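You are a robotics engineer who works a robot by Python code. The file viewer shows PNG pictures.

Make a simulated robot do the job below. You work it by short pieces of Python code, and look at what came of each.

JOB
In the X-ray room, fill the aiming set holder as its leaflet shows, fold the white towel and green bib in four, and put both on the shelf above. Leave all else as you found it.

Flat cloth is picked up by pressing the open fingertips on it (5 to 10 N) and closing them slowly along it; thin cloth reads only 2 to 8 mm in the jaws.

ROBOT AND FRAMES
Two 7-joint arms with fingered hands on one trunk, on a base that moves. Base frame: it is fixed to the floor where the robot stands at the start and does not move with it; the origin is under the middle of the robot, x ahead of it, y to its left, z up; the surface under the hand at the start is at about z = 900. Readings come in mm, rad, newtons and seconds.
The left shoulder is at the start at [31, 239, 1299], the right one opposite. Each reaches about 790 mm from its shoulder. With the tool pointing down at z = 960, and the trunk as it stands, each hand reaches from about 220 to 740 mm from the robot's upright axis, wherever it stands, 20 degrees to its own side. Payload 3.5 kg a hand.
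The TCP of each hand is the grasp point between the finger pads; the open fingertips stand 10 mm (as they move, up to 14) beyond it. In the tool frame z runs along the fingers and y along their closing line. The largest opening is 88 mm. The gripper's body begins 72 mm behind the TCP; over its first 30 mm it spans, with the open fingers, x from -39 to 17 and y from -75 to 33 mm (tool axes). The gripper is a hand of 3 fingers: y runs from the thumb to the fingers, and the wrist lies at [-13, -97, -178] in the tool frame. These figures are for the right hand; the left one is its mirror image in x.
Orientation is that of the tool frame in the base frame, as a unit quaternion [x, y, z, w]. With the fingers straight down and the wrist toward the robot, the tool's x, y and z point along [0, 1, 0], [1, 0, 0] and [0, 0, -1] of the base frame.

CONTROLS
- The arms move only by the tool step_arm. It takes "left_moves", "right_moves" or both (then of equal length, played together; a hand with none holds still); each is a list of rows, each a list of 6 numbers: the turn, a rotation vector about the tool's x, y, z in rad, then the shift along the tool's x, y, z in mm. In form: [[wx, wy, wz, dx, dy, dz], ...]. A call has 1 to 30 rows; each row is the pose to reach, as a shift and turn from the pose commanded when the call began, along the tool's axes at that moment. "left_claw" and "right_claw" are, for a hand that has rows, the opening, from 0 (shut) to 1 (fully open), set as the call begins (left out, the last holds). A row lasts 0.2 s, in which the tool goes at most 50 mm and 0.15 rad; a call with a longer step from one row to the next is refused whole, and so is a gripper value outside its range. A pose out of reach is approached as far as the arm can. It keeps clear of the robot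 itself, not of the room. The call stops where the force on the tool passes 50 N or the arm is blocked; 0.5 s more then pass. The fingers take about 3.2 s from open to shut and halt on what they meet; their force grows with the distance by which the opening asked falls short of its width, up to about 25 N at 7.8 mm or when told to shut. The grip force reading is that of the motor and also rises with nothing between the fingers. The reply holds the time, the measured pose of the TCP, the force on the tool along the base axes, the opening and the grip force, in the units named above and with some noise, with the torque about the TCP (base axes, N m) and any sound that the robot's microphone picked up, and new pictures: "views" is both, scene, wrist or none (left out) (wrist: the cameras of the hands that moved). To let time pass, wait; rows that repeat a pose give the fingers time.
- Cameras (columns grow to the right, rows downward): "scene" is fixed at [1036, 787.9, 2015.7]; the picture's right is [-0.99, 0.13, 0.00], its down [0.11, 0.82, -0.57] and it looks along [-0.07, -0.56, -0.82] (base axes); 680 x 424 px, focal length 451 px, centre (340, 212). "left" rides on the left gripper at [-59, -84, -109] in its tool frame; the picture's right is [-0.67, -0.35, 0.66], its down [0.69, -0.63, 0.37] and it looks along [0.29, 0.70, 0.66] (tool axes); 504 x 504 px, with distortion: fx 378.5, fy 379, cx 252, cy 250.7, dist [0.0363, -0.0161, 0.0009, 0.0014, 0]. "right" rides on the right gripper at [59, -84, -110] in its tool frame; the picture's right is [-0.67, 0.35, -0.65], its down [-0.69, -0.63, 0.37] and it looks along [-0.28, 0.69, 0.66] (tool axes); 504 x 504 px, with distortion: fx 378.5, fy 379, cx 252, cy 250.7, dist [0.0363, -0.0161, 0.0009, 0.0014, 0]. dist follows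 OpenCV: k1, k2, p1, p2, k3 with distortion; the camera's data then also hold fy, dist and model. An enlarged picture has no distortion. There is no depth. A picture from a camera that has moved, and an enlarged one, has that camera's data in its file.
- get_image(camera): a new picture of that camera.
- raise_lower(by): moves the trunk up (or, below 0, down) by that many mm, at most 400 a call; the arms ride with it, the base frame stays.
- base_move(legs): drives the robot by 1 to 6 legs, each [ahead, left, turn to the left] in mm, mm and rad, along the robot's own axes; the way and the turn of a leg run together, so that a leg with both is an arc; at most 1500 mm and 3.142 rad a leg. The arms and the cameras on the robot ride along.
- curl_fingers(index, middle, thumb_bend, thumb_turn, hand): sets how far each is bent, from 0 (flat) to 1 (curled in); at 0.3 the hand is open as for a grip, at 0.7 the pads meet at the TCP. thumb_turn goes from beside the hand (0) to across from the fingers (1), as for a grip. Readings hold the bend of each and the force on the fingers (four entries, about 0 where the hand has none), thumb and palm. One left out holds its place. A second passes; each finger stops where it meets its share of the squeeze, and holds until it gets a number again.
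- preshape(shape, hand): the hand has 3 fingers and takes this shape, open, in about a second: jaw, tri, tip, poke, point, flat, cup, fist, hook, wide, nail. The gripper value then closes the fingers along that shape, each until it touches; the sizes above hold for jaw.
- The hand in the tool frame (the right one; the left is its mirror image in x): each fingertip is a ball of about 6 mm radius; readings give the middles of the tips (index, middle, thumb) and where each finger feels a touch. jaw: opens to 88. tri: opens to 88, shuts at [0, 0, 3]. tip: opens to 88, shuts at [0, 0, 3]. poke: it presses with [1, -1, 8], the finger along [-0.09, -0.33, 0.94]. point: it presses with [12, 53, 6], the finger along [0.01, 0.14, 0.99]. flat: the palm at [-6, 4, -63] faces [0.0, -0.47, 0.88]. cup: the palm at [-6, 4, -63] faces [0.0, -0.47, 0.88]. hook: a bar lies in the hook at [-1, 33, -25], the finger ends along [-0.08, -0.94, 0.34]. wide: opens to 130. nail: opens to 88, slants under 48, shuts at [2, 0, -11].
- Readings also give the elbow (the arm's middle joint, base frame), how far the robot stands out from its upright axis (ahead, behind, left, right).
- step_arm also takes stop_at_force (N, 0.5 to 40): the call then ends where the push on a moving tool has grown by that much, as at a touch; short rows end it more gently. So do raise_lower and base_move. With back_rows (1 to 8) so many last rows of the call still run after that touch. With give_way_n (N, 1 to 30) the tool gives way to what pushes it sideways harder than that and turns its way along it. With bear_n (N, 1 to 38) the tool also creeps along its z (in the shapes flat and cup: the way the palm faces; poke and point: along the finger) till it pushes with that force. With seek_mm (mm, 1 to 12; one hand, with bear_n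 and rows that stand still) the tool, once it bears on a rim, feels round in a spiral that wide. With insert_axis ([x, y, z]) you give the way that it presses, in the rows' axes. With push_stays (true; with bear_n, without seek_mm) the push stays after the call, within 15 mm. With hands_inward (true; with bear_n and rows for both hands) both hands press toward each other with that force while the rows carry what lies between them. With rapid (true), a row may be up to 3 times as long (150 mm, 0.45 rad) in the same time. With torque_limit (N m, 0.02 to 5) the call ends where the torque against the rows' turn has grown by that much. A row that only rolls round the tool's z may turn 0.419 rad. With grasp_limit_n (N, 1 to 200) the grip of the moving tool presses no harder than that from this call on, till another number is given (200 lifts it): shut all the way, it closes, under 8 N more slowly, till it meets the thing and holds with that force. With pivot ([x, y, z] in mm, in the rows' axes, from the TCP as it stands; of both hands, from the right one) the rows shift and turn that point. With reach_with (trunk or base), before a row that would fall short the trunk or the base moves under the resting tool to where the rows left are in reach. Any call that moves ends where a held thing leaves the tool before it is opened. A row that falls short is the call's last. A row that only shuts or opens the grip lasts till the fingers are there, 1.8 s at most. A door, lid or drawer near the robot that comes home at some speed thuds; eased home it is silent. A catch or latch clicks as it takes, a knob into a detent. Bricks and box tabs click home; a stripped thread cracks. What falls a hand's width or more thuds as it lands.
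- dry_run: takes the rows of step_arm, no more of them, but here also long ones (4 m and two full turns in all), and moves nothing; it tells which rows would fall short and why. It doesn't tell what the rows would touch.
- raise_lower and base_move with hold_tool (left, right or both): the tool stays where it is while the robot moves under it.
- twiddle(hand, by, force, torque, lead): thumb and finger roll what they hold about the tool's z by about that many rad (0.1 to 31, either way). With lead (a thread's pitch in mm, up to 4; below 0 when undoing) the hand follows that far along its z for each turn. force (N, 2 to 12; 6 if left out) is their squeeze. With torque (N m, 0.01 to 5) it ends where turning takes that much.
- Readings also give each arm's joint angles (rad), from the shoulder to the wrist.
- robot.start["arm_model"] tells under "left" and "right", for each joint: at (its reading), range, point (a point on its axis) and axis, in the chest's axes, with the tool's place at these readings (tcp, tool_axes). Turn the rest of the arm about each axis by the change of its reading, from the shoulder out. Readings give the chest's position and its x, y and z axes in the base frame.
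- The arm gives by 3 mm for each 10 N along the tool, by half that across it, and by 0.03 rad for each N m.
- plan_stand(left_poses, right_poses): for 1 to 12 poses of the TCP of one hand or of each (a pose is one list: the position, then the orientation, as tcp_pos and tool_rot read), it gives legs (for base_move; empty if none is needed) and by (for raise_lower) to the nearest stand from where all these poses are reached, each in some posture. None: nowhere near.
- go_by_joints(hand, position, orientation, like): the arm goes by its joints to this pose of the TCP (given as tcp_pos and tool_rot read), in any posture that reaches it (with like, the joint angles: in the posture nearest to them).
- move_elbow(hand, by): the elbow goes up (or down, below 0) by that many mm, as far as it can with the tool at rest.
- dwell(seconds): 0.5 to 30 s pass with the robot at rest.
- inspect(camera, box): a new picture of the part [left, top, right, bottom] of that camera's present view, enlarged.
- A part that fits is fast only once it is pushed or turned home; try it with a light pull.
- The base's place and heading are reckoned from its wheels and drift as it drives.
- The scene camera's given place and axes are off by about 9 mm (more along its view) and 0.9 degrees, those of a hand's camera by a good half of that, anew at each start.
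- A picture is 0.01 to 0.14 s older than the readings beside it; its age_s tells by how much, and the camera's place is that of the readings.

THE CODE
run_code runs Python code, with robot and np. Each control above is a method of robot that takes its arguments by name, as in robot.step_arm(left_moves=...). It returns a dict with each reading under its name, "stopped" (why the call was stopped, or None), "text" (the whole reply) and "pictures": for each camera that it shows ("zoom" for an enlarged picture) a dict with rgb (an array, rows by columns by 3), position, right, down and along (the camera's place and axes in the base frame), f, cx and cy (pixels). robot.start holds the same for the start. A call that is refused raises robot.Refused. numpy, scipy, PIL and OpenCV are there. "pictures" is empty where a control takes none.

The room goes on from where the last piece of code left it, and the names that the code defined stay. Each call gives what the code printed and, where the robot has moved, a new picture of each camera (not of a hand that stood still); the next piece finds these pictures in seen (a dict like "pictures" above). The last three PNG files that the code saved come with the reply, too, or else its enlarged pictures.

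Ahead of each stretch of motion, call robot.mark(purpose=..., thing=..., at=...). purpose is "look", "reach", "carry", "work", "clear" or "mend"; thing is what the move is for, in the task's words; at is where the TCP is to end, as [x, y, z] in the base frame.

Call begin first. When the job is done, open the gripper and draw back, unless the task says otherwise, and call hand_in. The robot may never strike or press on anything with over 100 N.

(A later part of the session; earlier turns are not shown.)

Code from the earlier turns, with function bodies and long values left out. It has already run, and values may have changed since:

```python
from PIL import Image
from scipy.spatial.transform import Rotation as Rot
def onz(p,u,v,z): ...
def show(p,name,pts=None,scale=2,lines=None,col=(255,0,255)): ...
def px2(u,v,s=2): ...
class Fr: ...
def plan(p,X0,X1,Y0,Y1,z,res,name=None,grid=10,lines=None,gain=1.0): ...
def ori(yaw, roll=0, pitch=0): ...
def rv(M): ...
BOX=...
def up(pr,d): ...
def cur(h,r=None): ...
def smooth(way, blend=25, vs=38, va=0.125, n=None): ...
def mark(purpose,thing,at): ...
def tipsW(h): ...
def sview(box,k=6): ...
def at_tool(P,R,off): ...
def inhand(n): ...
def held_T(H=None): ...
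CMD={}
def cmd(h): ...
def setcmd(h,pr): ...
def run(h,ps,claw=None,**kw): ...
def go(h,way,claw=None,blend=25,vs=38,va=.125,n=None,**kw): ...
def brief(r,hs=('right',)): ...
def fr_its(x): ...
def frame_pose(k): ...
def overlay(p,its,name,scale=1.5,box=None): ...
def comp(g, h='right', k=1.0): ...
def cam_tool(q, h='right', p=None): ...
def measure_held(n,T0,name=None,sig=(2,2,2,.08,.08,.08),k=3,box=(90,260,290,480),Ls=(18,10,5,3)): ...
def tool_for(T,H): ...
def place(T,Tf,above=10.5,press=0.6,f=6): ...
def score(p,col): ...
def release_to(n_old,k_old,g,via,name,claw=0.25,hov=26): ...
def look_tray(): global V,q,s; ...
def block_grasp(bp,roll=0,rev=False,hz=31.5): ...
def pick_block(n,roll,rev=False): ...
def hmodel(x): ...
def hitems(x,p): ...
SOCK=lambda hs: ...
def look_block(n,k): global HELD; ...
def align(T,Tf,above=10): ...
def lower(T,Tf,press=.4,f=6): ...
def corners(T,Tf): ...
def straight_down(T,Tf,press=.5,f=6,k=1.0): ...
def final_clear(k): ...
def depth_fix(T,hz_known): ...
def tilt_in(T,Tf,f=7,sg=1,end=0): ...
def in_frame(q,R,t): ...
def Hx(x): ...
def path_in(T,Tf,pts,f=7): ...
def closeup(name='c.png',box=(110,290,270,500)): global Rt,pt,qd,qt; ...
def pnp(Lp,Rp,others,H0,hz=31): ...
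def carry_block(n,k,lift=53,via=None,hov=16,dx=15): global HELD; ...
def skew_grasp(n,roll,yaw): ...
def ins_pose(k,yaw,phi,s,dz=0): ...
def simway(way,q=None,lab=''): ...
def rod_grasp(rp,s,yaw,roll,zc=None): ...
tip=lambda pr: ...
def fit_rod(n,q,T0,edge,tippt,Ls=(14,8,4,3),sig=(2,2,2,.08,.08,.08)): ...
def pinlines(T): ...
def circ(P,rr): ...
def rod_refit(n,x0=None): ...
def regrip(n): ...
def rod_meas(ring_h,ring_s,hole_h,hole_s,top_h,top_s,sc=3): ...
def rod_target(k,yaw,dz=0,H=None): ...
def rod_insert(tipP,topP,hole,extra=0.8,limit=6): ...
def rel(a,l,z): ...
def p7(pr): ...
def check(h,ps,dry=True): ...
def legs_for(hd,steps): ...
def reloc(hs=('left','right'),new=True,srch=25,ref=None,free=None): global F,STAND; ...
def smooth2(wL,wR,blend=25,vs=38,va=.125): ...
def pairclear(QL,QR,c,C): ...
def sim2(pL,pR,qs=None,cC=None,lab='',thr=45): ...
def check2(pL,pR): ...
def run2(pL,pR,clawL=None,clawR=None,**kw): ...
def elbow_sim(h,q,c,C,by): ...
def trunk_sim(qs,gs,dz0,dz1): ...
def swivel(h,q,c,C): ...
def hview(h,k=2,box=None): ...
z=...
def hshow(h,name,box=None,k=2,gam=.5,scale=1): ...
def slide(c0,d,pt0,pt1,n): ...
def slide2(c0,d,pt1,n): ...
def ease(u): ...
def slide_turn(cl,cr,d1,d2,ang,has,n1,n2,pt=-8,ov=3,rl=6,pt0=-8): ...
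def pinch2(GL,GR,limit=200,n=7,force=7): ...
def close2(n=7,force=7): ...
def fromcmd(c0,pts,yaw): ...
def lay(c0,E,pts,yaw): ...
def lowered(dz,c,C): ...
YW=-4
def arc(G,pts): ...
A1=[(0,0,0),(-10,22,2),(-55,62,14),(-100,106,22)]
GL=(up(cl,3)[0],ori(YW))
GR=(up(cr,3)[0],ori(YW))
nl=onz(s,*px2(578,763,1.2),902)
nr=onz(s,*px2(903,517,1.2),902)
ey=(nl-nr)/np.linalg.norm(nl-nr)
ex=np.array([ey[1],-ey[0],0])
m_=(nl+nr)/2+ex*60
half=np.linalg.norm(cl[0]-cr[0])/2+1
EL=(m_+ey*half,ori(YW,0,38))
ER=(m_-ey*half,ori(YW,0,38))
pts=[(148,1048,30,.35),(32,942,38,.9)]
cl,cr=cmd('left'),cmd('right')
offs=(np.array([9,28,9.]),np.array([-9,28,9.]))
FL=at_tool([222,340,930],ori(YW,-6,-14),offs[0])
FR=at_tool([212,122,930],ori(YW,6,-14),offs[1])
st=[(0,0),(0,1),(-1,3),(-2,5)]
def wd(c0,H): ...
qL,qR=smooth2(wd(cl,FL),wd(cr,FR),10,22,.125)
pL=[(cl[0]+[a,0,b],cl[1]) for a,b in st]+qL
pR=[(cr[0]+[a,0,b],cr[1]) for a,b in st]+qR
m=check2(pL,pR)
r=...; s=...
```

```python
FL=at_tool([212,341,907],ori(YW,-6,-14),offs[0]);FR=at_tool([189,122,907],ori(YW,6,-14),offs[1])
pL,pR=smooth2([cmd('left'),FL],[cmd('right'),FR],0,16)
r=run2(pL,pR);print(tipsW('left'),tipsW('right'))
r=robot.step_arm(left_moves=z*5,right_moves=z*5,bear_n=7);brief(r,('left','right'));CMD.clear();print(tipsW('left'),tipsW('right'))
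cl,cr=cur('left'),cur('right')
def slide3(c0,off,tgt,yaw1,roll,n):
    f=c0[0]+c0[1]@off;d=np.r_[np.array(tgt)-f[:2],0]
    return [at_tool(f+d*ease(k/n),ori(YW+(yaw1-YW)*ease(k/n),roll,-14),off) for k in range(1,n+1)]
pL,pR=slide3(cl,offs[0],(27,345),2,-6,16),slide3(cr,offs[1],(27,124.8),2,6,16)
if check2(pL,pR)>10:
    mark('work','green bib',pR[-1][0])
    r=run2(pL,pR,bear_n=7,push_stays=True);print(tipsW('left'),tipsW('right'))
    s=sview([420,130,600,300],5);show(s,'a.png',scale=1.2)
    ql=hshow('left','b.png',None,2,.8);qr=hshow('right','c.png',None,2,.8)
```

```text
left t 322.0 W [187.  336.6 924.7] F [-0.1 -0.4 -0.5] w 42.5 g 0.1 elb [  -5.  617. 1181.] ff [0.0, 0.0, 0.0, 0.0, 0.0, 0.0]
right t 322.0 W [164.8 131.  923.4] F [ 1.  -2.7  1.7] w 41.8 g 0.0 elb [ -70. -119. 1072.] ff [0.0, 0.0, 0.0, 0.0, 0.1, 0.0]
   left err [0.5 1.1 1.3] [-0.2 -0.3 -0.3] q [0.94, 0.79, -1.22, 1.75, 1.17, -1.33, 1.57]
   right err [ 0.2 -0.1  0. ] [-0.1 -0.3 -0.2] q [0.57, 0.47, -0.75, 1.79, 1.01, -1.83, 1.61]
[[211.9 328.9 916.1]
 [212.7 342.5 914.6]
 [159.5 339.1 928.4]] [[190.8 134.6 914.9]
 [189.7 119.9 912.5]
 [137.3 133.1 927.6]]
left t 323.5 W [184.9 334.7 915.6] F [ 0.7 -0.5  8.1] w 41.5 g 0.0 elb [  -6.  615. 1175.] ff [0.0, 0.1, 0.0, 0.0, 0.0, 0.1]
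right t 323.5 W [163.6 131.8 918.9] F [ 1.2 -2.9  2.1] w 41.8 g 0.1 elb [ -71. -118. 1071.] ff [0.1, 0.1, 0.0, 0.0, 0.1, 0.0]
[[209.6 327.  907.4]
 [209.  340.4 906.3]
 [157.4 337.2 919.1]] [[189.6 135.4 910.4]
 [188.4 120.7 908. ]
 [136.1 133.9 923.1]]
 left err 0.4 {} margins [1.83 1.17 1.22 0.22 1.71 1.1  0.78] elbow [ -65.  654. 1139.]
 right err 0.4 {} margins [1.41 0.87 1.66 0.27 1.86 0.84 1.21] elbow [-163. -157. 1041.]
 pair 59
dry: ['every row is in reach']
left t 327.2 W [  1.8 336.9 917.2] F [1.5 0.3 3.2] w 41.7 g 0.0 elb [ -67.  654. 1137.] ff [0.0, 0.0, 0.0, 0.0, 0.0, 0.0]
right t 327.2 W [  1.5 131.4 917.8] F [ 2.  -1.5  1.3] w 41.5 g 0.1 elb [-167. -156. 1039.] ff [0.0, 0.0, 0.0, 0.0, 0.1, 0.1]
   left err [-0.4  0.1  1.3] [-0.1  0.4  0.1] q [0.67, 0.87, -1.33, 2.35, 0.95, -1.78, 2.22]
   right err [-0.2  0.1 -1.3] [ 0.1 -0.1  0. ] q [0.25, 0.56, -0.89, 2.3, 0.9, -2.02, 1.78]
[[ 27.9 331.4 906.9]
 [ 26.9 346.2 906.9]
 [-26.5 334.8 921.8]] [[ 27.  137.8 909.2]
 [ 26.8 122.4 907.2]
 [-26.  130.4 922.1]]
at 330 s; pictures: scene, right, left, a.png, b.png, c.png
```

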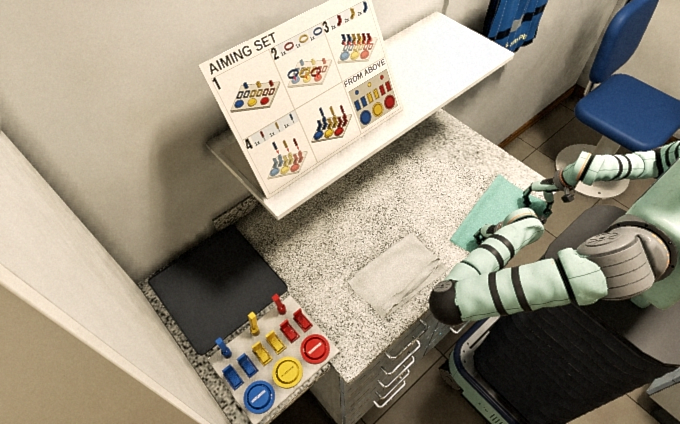

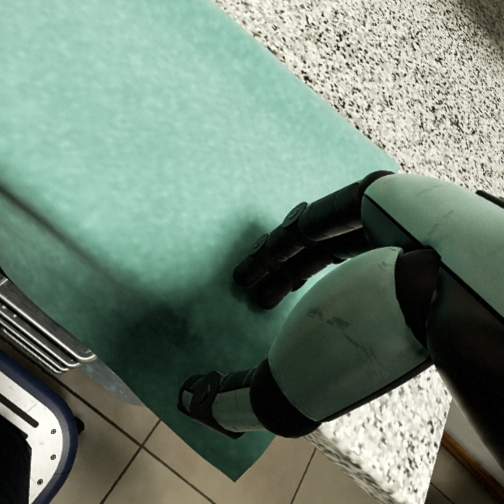

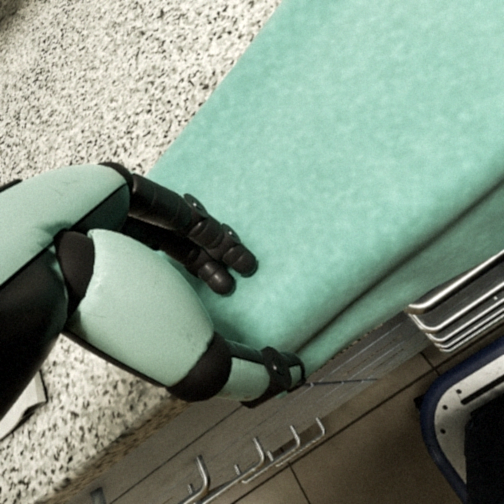

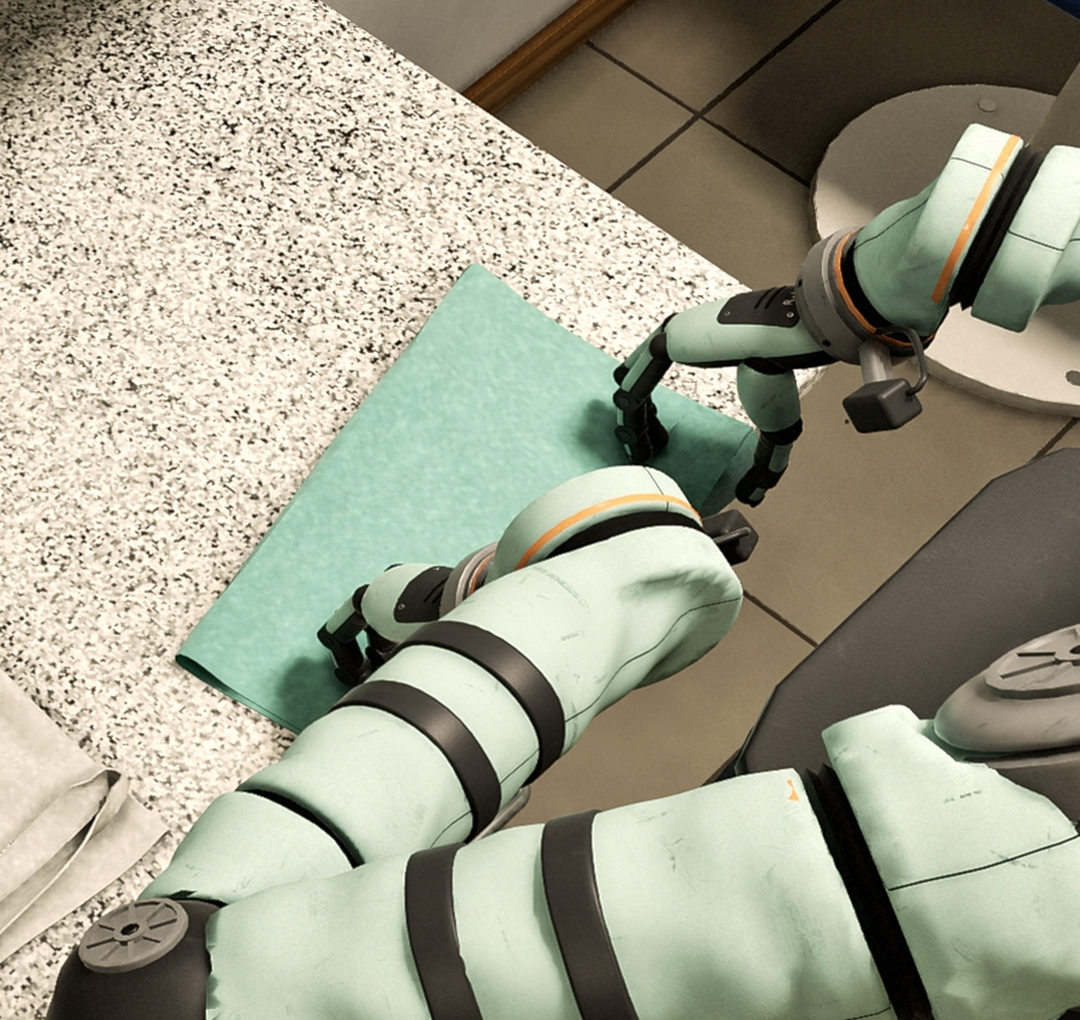

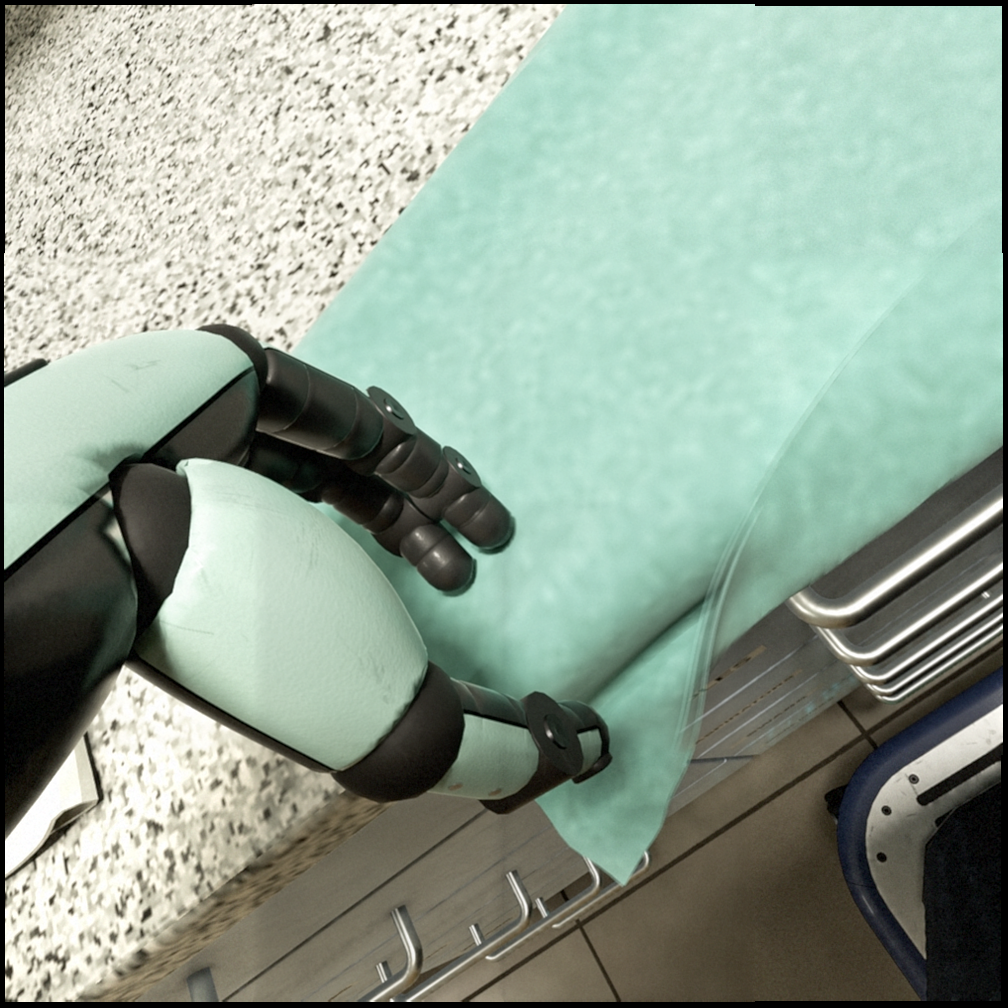

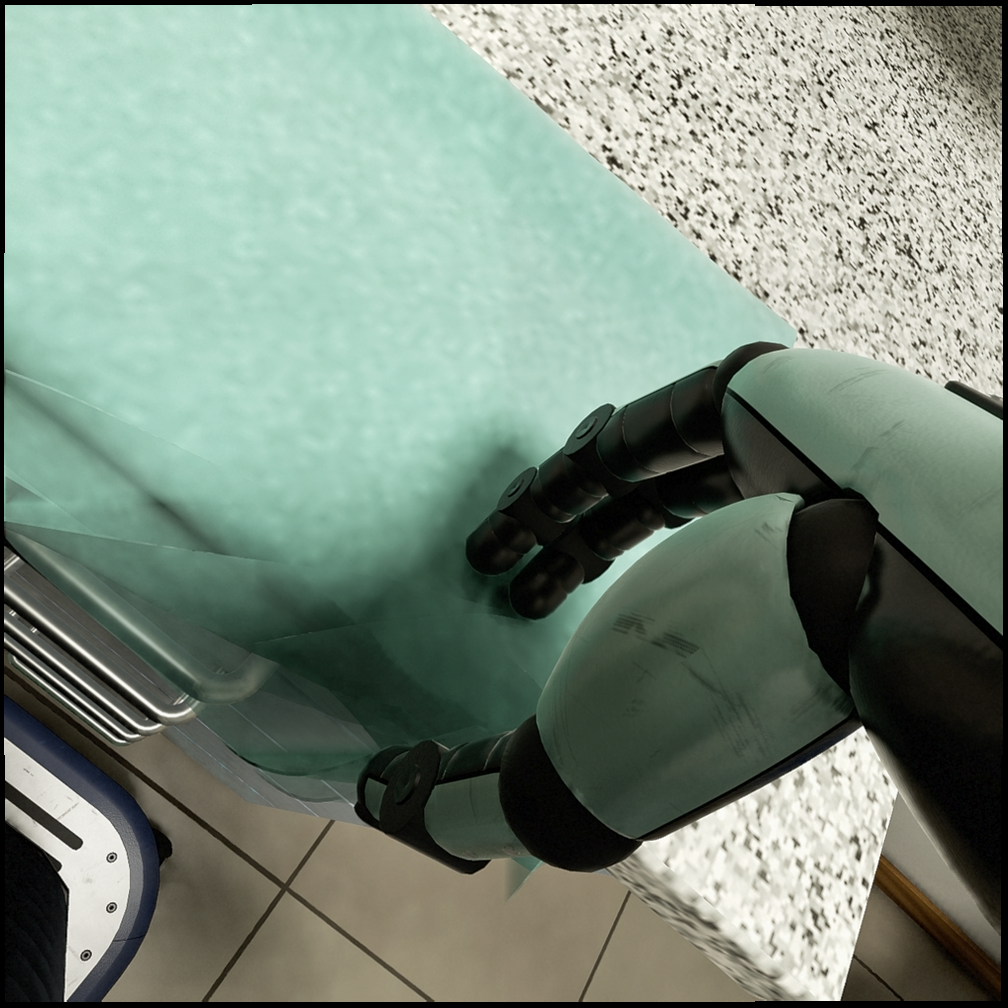

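```python
print(cur('left'),cur('right'))
print(BOX)
```

```text
(array([  1.8, 336.9, 917.2]), array([[-0. ,  1. , -0.2],
       [ 1. ,  0. , -0.1],
       [-0.1, -0.2, -1. ]])) (array([  1.5, 131.4, 917.8]), array([[-0. ,  1. , -0.2],
       [ 1. ,  0.1,  0.1],
       [ 0.1, -0.2, -1. ]]))
{'cupboard': ([-7, 1137, 0], [600, 1230, 2100]), 'wall': ([575, -900, 0], [700, 1800, 2500]), 'shelf': ([289, 0, 1207], [600, 822, 1229]), 'leaflet': ([335, 390, 1229], [560, 810, 1530]), 'counter': ([0, 0, 0], [600, 881, 901]), 'nook': ([55, 881, 860], [600, 1135, 901]), 'splash': ([563, 0, 900], [600, 881, 980]), 'holder': ([65, 847, 900], [266, 1103, 913]), 'plates': ([196, 855, 912], [204, 1093, 954]), 'sockets': ([230, 878, 912], [253, 1070, 940]), 'tray': ([282, 834, 900], [560, 1113, 913]), 'blocks': ([158, 855, 912], [204, 1093, 925]), 'rodB': ([232, 1049, 940], [251, 1068, 1009]), 'rodY': ([232, 965, 940], [251, 984, 1009]), 'rodR': ([232, 881, 940], [251, 900, 1009]), 'bracket': ([np.float64(369.36499762875246), np.float64(10.283203072817031), np.float64(1181.0727351618013)], [575, np.float64(27.014853911231), 1209]), 'towel': ([40, 465, 900], [202, 712, 925])}
at 330 s; pictures: none, as the robot has not moved
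```

```python
p=sview([380,100,570,290],6)
Image.fromarray(p['rgb']).save('a.png')
plan(p,-120,420,0,480,902,0.5,'b.png',grid=40)
p0=sview([0,0,680,424],2)
Image.fromarray(p0['rgb']).save('c.png')
print(tipsW('left'),tipsW('right'))
```

```text
[[ 27.9 331.4 906.9]
 [ 26.9 346.2 906.9]
 [-26.5 334.8 921.8]] [[ 27.  137.8 909.2]
 [ 26.8 122.4 907.2]
 [-26.  130.4 922.1]]
at 331 s; pictures: a.png, b.png, c.png
```

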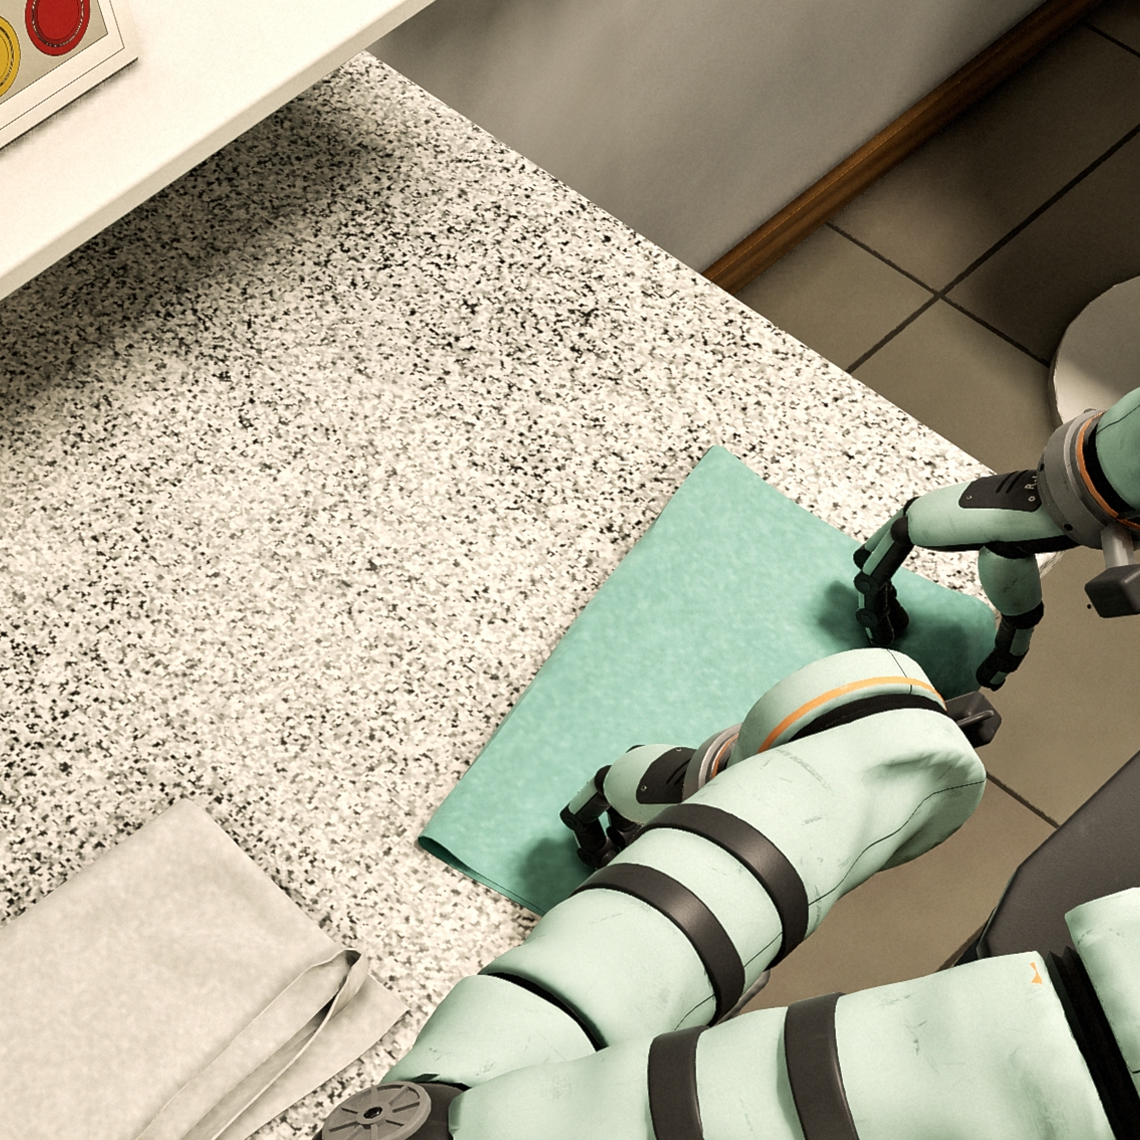

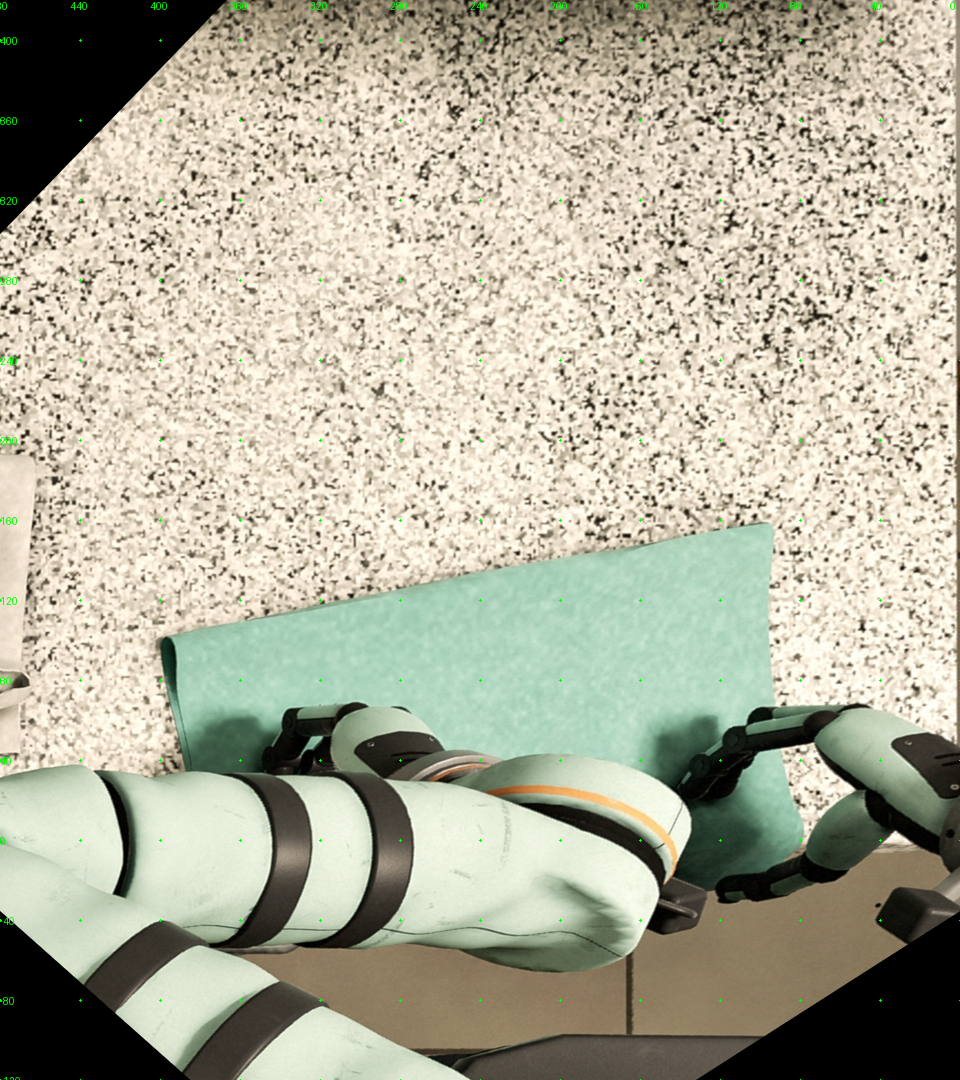

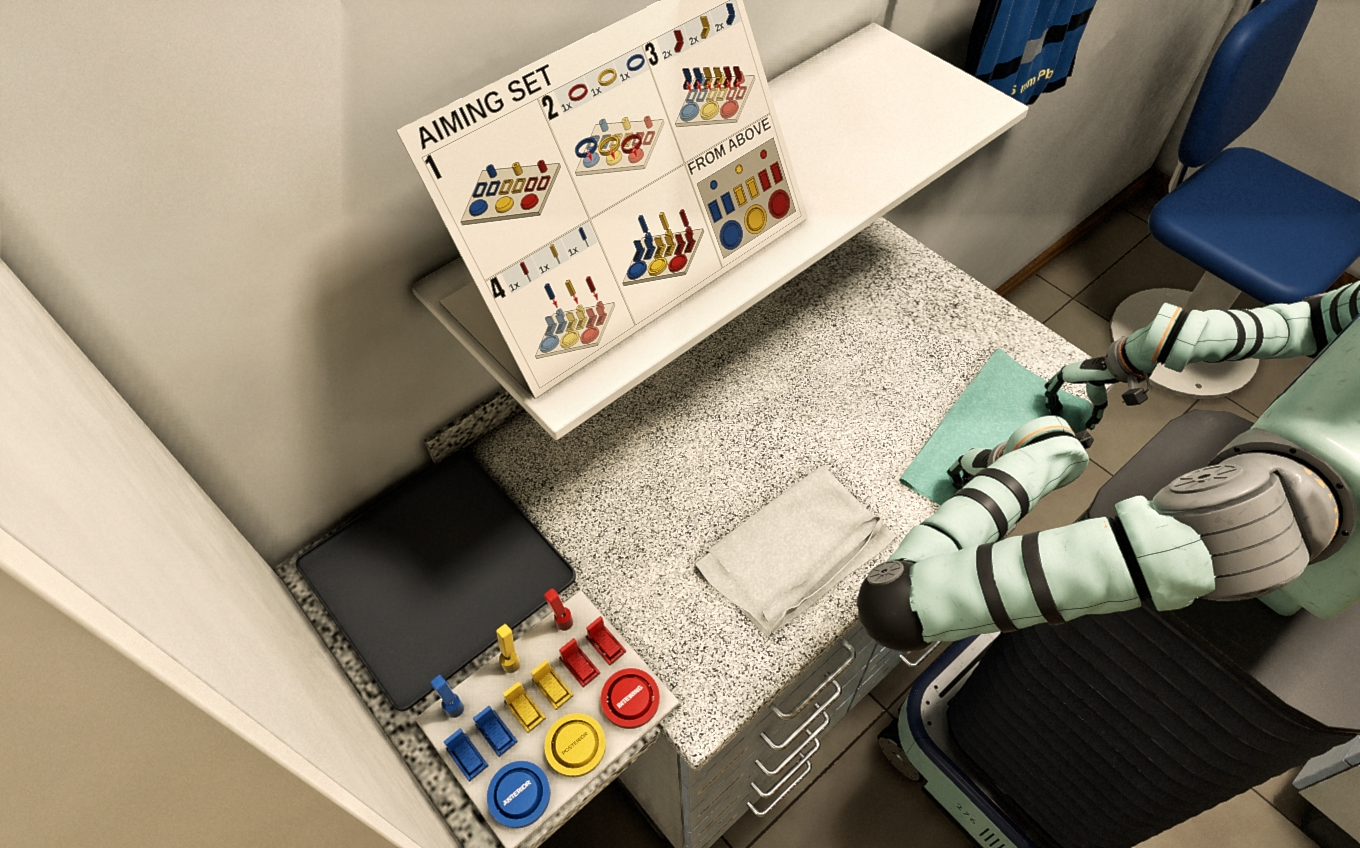

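```python
def slide_turn2(cl,cr,d1,d2,ang,has,n1,n2,offs,pt0,pt,rl0,rl,ov=3):
    offs=[np.array(o,float) for o in offs]
    fl,fr=[c0[0]+c0[1]@o for c0,o in zip((cl,cr),offs)];m=(fl+fr)/2;out=([],[]);n=n1+n2-ov
    y0=[np.degrees(np.arctan2(c0[1][1,1],c0[1][0,1])) for c0 in(cl,cr)]
    Rerr=[c0[1]@ori(y,sg*rl0,pt0).T for c0,y,sg in zip((cl,cr),y0,(-1,1))]
    print('y0',y0,'Rerr',[np.degrees(rv(R)) for R in Rerr])
    for k in range(1,n+1):
        u=ease(min(1,k/n1)) if n1 else 0;v=ease(max(0,(k-(n1-ov))/n2));Rz=Rot.from_euler('z',ang*v,degrees=True).as_matrix();w=min(1,k/8)
        for o,f,y,ha,off,sg,Re in zip(out,(fl,fr),y0,has,offs,(-1,1),Rerr):
            R=Rot.from_rotvec(rv(Re)*(1-w)).as_matrix()@ori(y+ha*v,sg*(rl0+(rl-rl0)*w),pt0+(pt-pt0)*w)
            o.append(at_tool(m+np.r_[d1,0]*u+np.r_[d2,0]*v+Rz@(f-m),R,off))
    return out
CMD.clear()
offs=((9,28,9),(-9,28,9))
pL,pR=slide_turn2(cur('left'),cur('right'),(140,0),(34,4),-100,(-57,-22),11,19,offs,-14,-12,6,8)
pL+= [pL[-1]]*3; pR+=[pR[-1]]*3
print(len(pL));print(check2(pL,pR))
for k in (0,5,10,15,20,26): print(k,pL[k][0]+pL[k][1]@np.array(offs[0]),pR[k][0]+pR[k][1]@np.array(offs[1]))
for h in ('left','right'): hshow(h,h+'.png',[0,0,504,504],2,1.0)
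```

```text
y0 [np.float64(0.5577880517310322), np.float64(3.5402921843458954)] Rerr [array([-0.1,  0.4,  1.5]), array([ 0.1, -0.1, -1.5])]
30
 left err 0.4 {} margins [1.78 0.6  1.25 0.24 1.01 1.12 0.82] elbow [  45.  432. 1188.]
 right err 0.4 {} margins [1.42 0.43 1.64 0.29 1.89 0.66 0.85] elbow [-118.    7. 1023.]
 pair 63
dry: ['every row is in reach']
46
0 [ 33.5 345.1 900.6] [ 33.9 125.  901.5]
5 [104.7 345.1 900.6] [105.1 125.  901.5]
10 [189.7 343.8 900.6] [150.6 127.1 901.5]
15 [250.5 321.3 900.6] [109.8 151.9 901.5]
20 [296.8 270.  900.6] [ 86.2 206.  901.5]
26 [309.1 220.1 900.6] [ 92.2 258.  901.5]
at 331 s; pictures: scene, left.png, right.png
```

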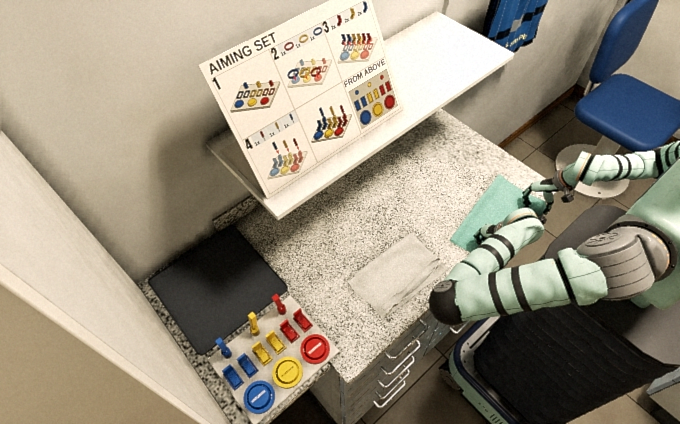

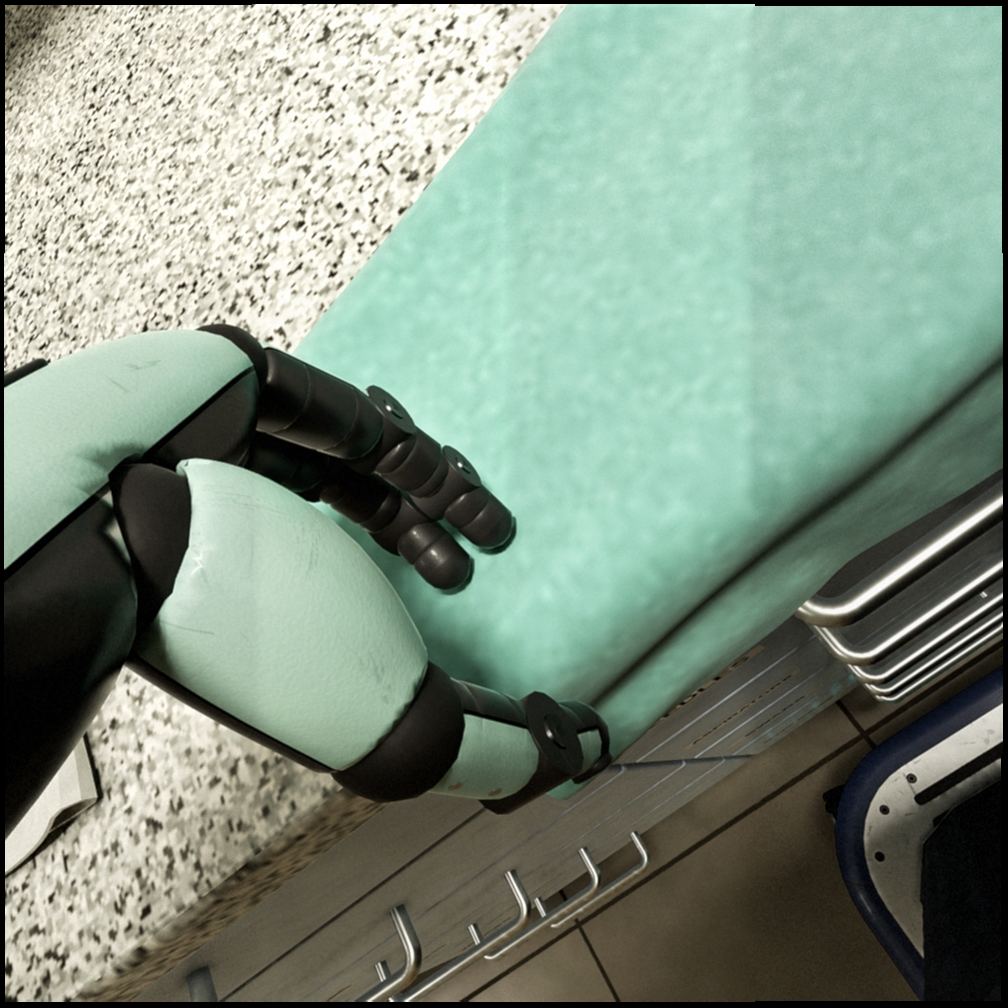

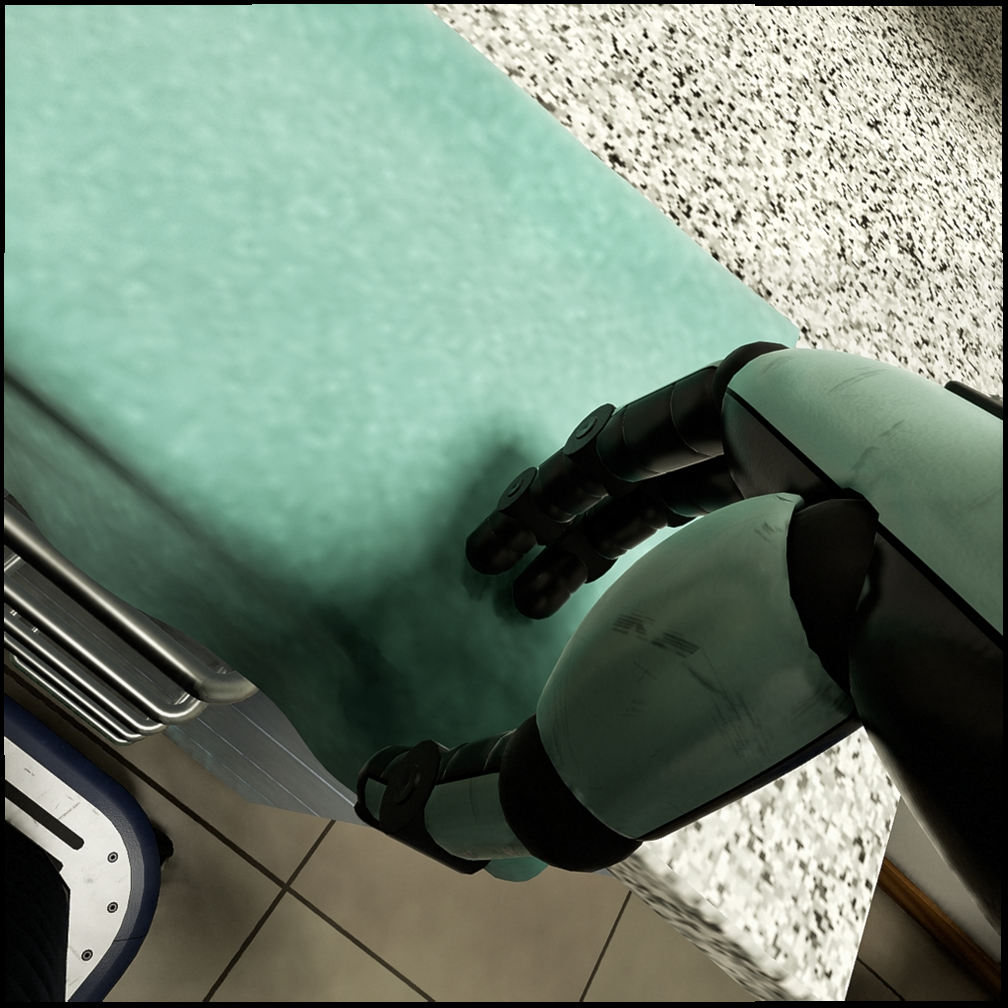

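```python
mark('work','green bib',pL[-1][0])
r=run2(pL,pR,bear_n=7)
print(tipsW('left'),tipsW('right'))
p=sview([350,100,570,320],5)
plan(p,-40,420,40,480,902,0.5,'b.png',grid=40)
```

```text
left t 337.5 W [290.1 236.7 917.4] F [-0.1  2.8  6.8] w 42.2 g 0.1 elb [  45.  438. 1186.] ff [0.1, 0.1, 0.0, 0.0, 0.0, 0.1]
right t 337.5 W [ 69.8 272.6 918.5] F [ 3.1 -3.1  2.4] w 42.0 g 0.1 elb [-124.   11. 1020.] ff [0.0, 0.0, 0.1, 0.0, 0.0, 0.0]
   left err [ 0.8 -0.9  1. ] [-0.2 -0.1 -0.1] q [1.17, 0.21, -1.07, 0.61, 1.81, -1.17, -0.18]
   right err [-0.3 -0.   1.3] [0.1 0.2 0.1] q [0.41, 0.01, -0.9, 1.8, 0.7, -2.22, 2.13]
[[298.9 212.3 909.6]
 [311.  219.1 907.3]
 [273.4 259.9 920.8]] [[ 95.8 269.8 909.4]
 [ 91.8 257.4 908.7]
 [ 44.2 280.4 921.9]]
at 338 s; pictures: scene, right, left, b.png
```

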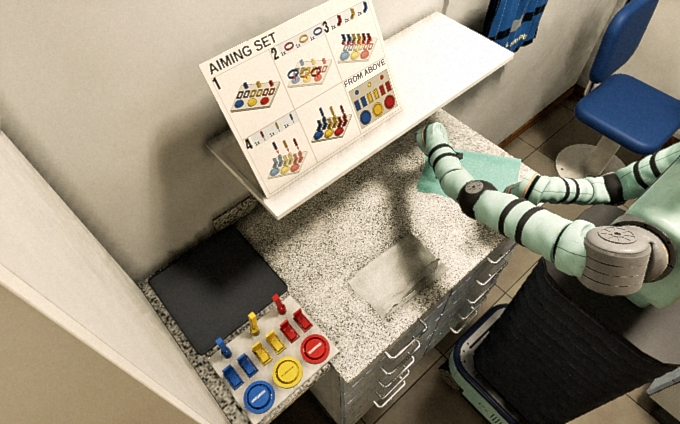

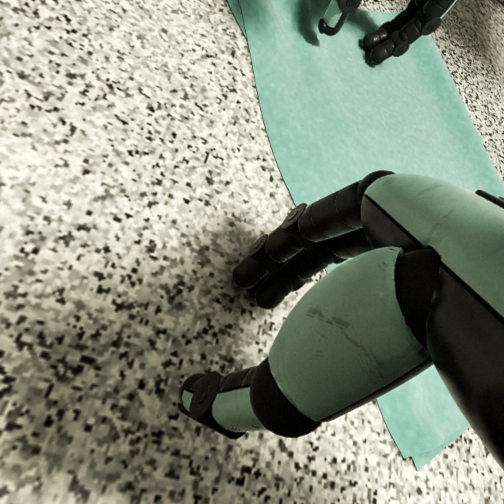

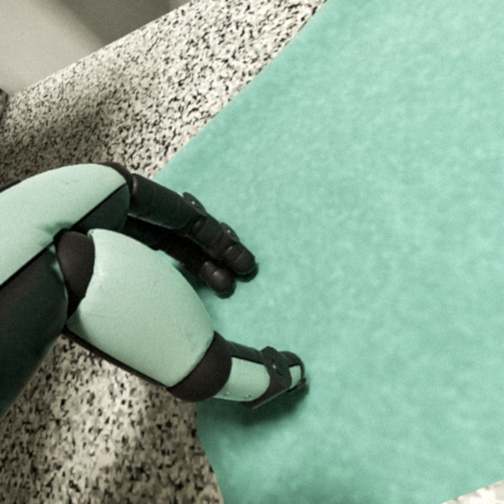

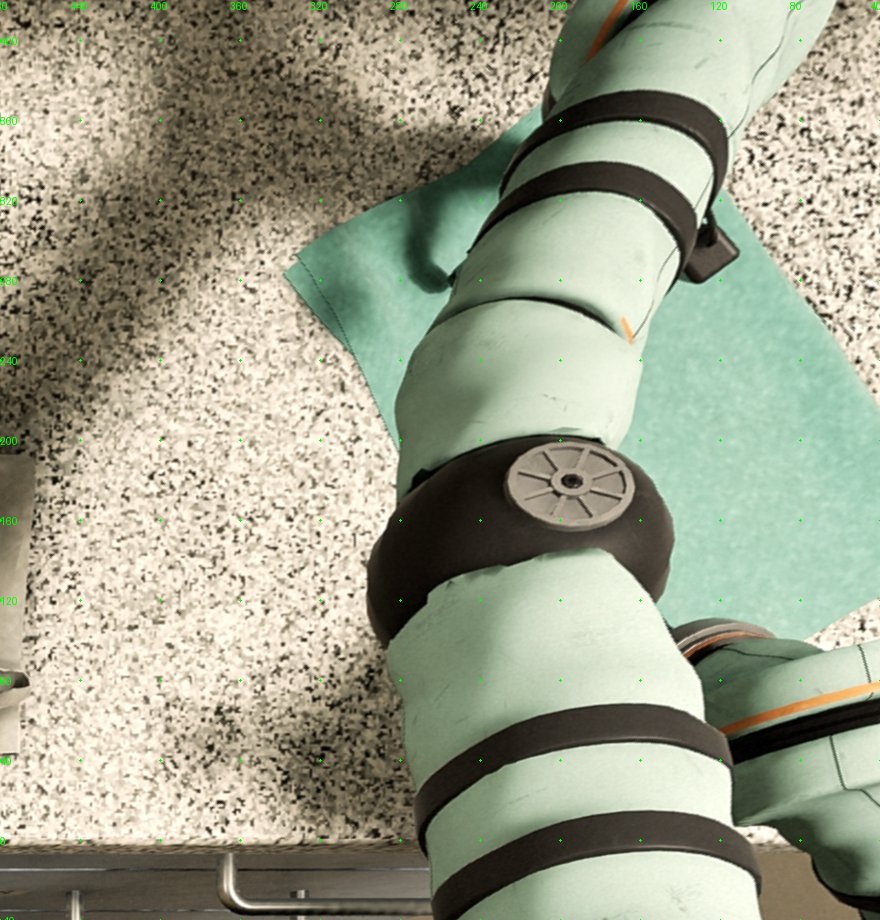

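```python
p=sview([380,80,580,280],6)
plan(p,-40,440,-60,420,902,0.5,'a.png',grid=40)
pr=hview('right',3);pl=hview('left',3)
plan(pr,-40,440,-60,420,902,0.5,'b.png',grid=40)
plan(pl,-40,440,-60,420,902,0.5,'c.png',grid=40)
```

```text
at 338 s; pictures: a.png, b.png, c.png
```

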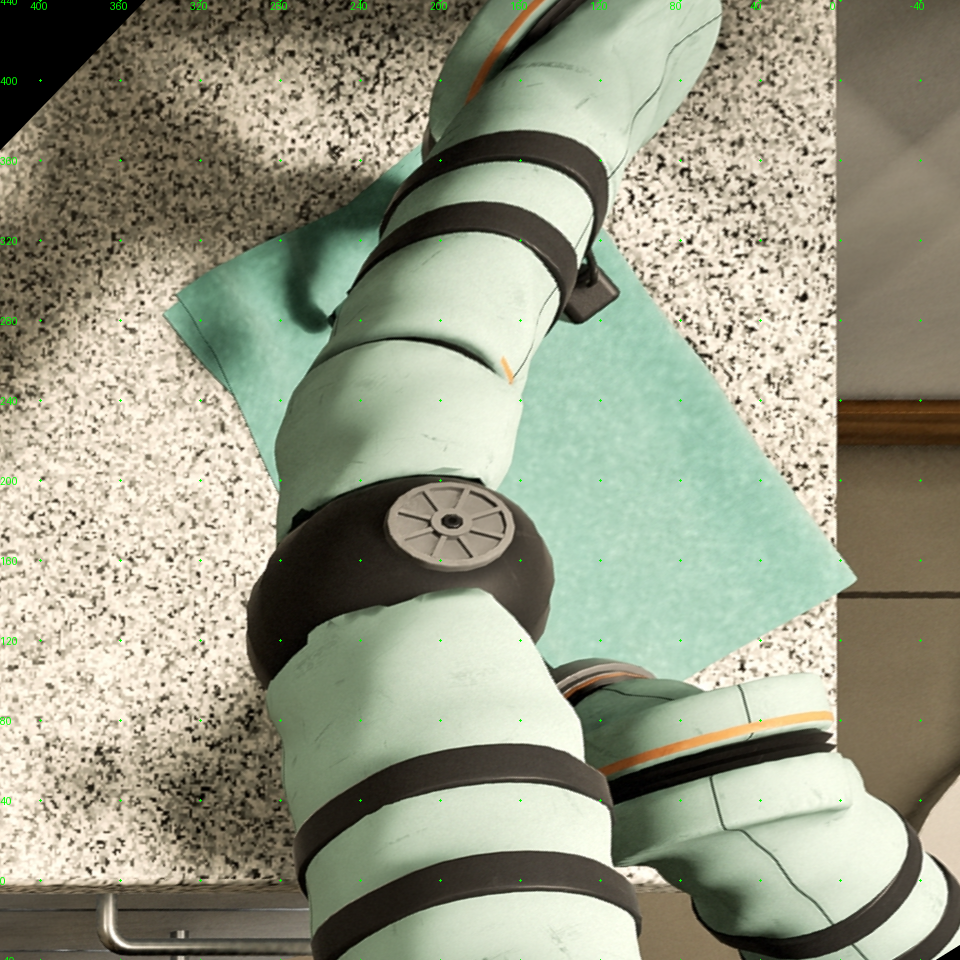

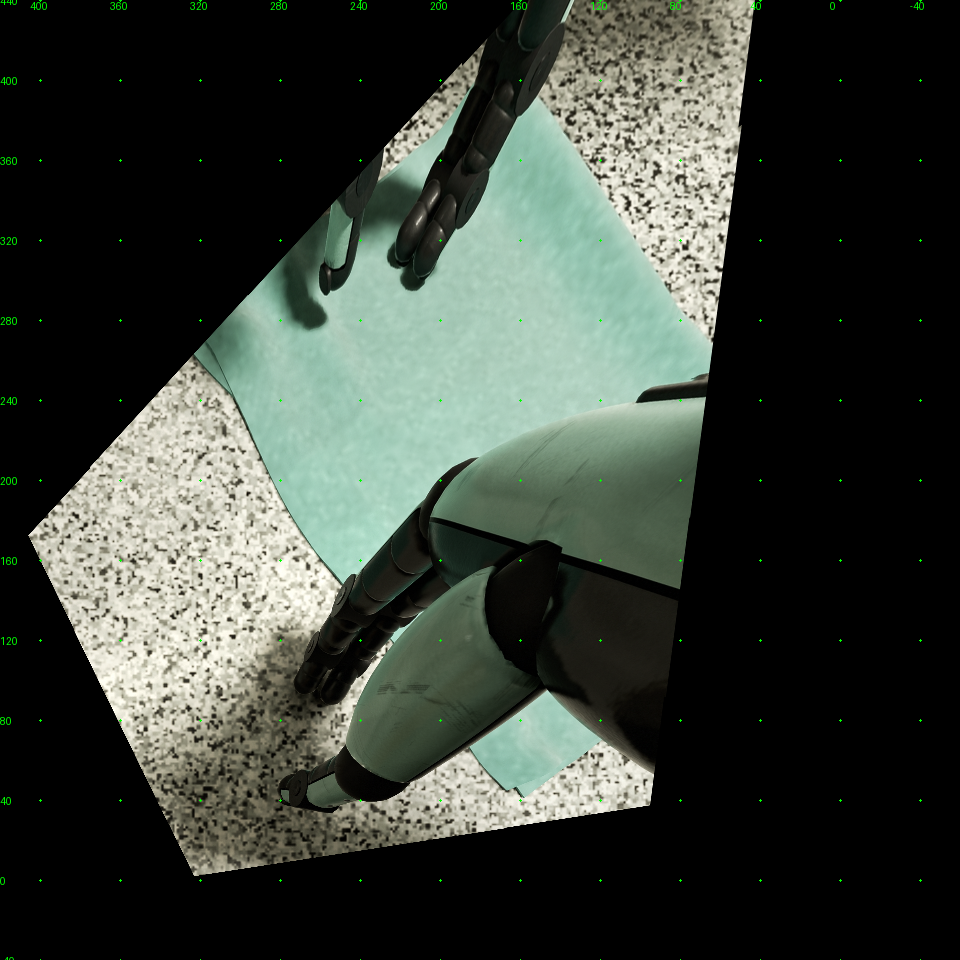

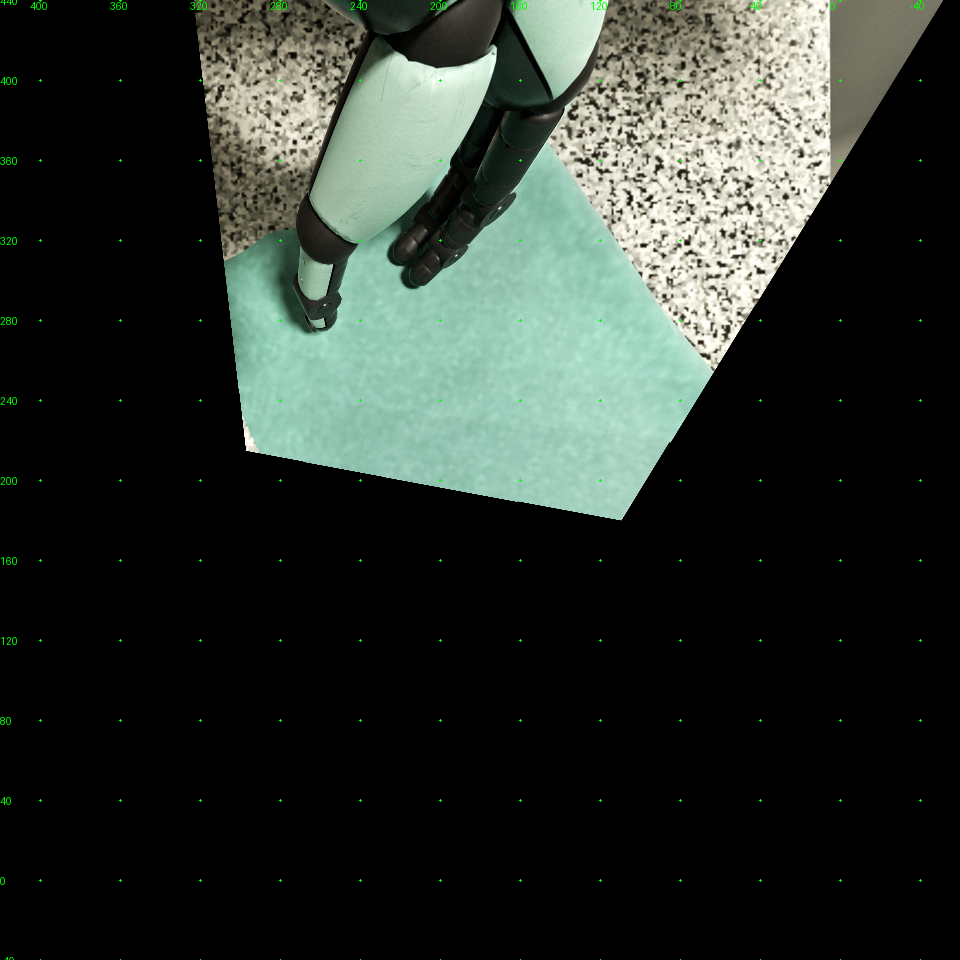

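```python
CMD.clear()
oR=np.array(offs[1],float)
G=at_tool((130,101,901.5),ori(4,8,-12),oR)
c=cur('right')
w=[c,(c[0]+[4,-10,20],c[1]),up(G,24),up(G,5)]
ps=smooth(w,18,34,.12)
print(len(ps),check('right',ps))
mark('mend','green bib',G[0])
r=run('right',comp_ if False else ps,None)
r=robot.step_arm(left_moves=z*5,right_moves=z*5,bear_n=10,push_stays=True);brief(r,('left','right'));CMD.clear();print(tipsW('left'),tipsW('right'))
```

```text
sim err 0.3 {} q [ 0.36  0.56 -0.68  2.03  0.98 -1.77  1.43] q4 1.82 2.07
dry: every row is in reach
8 60
right t 339.6 W [104.1 105.3 922.9] F [-0.7 -2.2  2.6] w 42.0 g 0.0 elb [-128. -158. 1056.] ff [0.0, 0.1, 0.0, 0.0, 0.0, 0.1]
   err [ 0.  -0.7  0.6] [-0.1  0.  -0. ] q [0.37, 0.57, -0.7, 2.05, 0.99, -1.78, 1.45]
left t 341.1 W [290.  234.8 915.6] F [2.2 1.4 9.4] w 41.7 g 0.2 elb [  46.  437. 1185.] ff [0.0, 0.4, 0.0, 0.0, 0.1, 0.0]
right t 341.1 W [102.8 105.7 916.3] F [ 0.1 -3.7  6.2] w 41.8 g 0.0 elb [-131. -157. 1054.] ff [0.1, 0.0, 0.0, 0.1, 0.0, 0.0]
[[298.9 210.4 907.9]
 [310.1 218.  906.6]
 [273.3 258.  918.8]] [[127.9 113.1 907.4]
 [128.1  99.7 907.2]
 [ 76.1 103.2 919.4]]
at 341 s; pictures: scene, right
```

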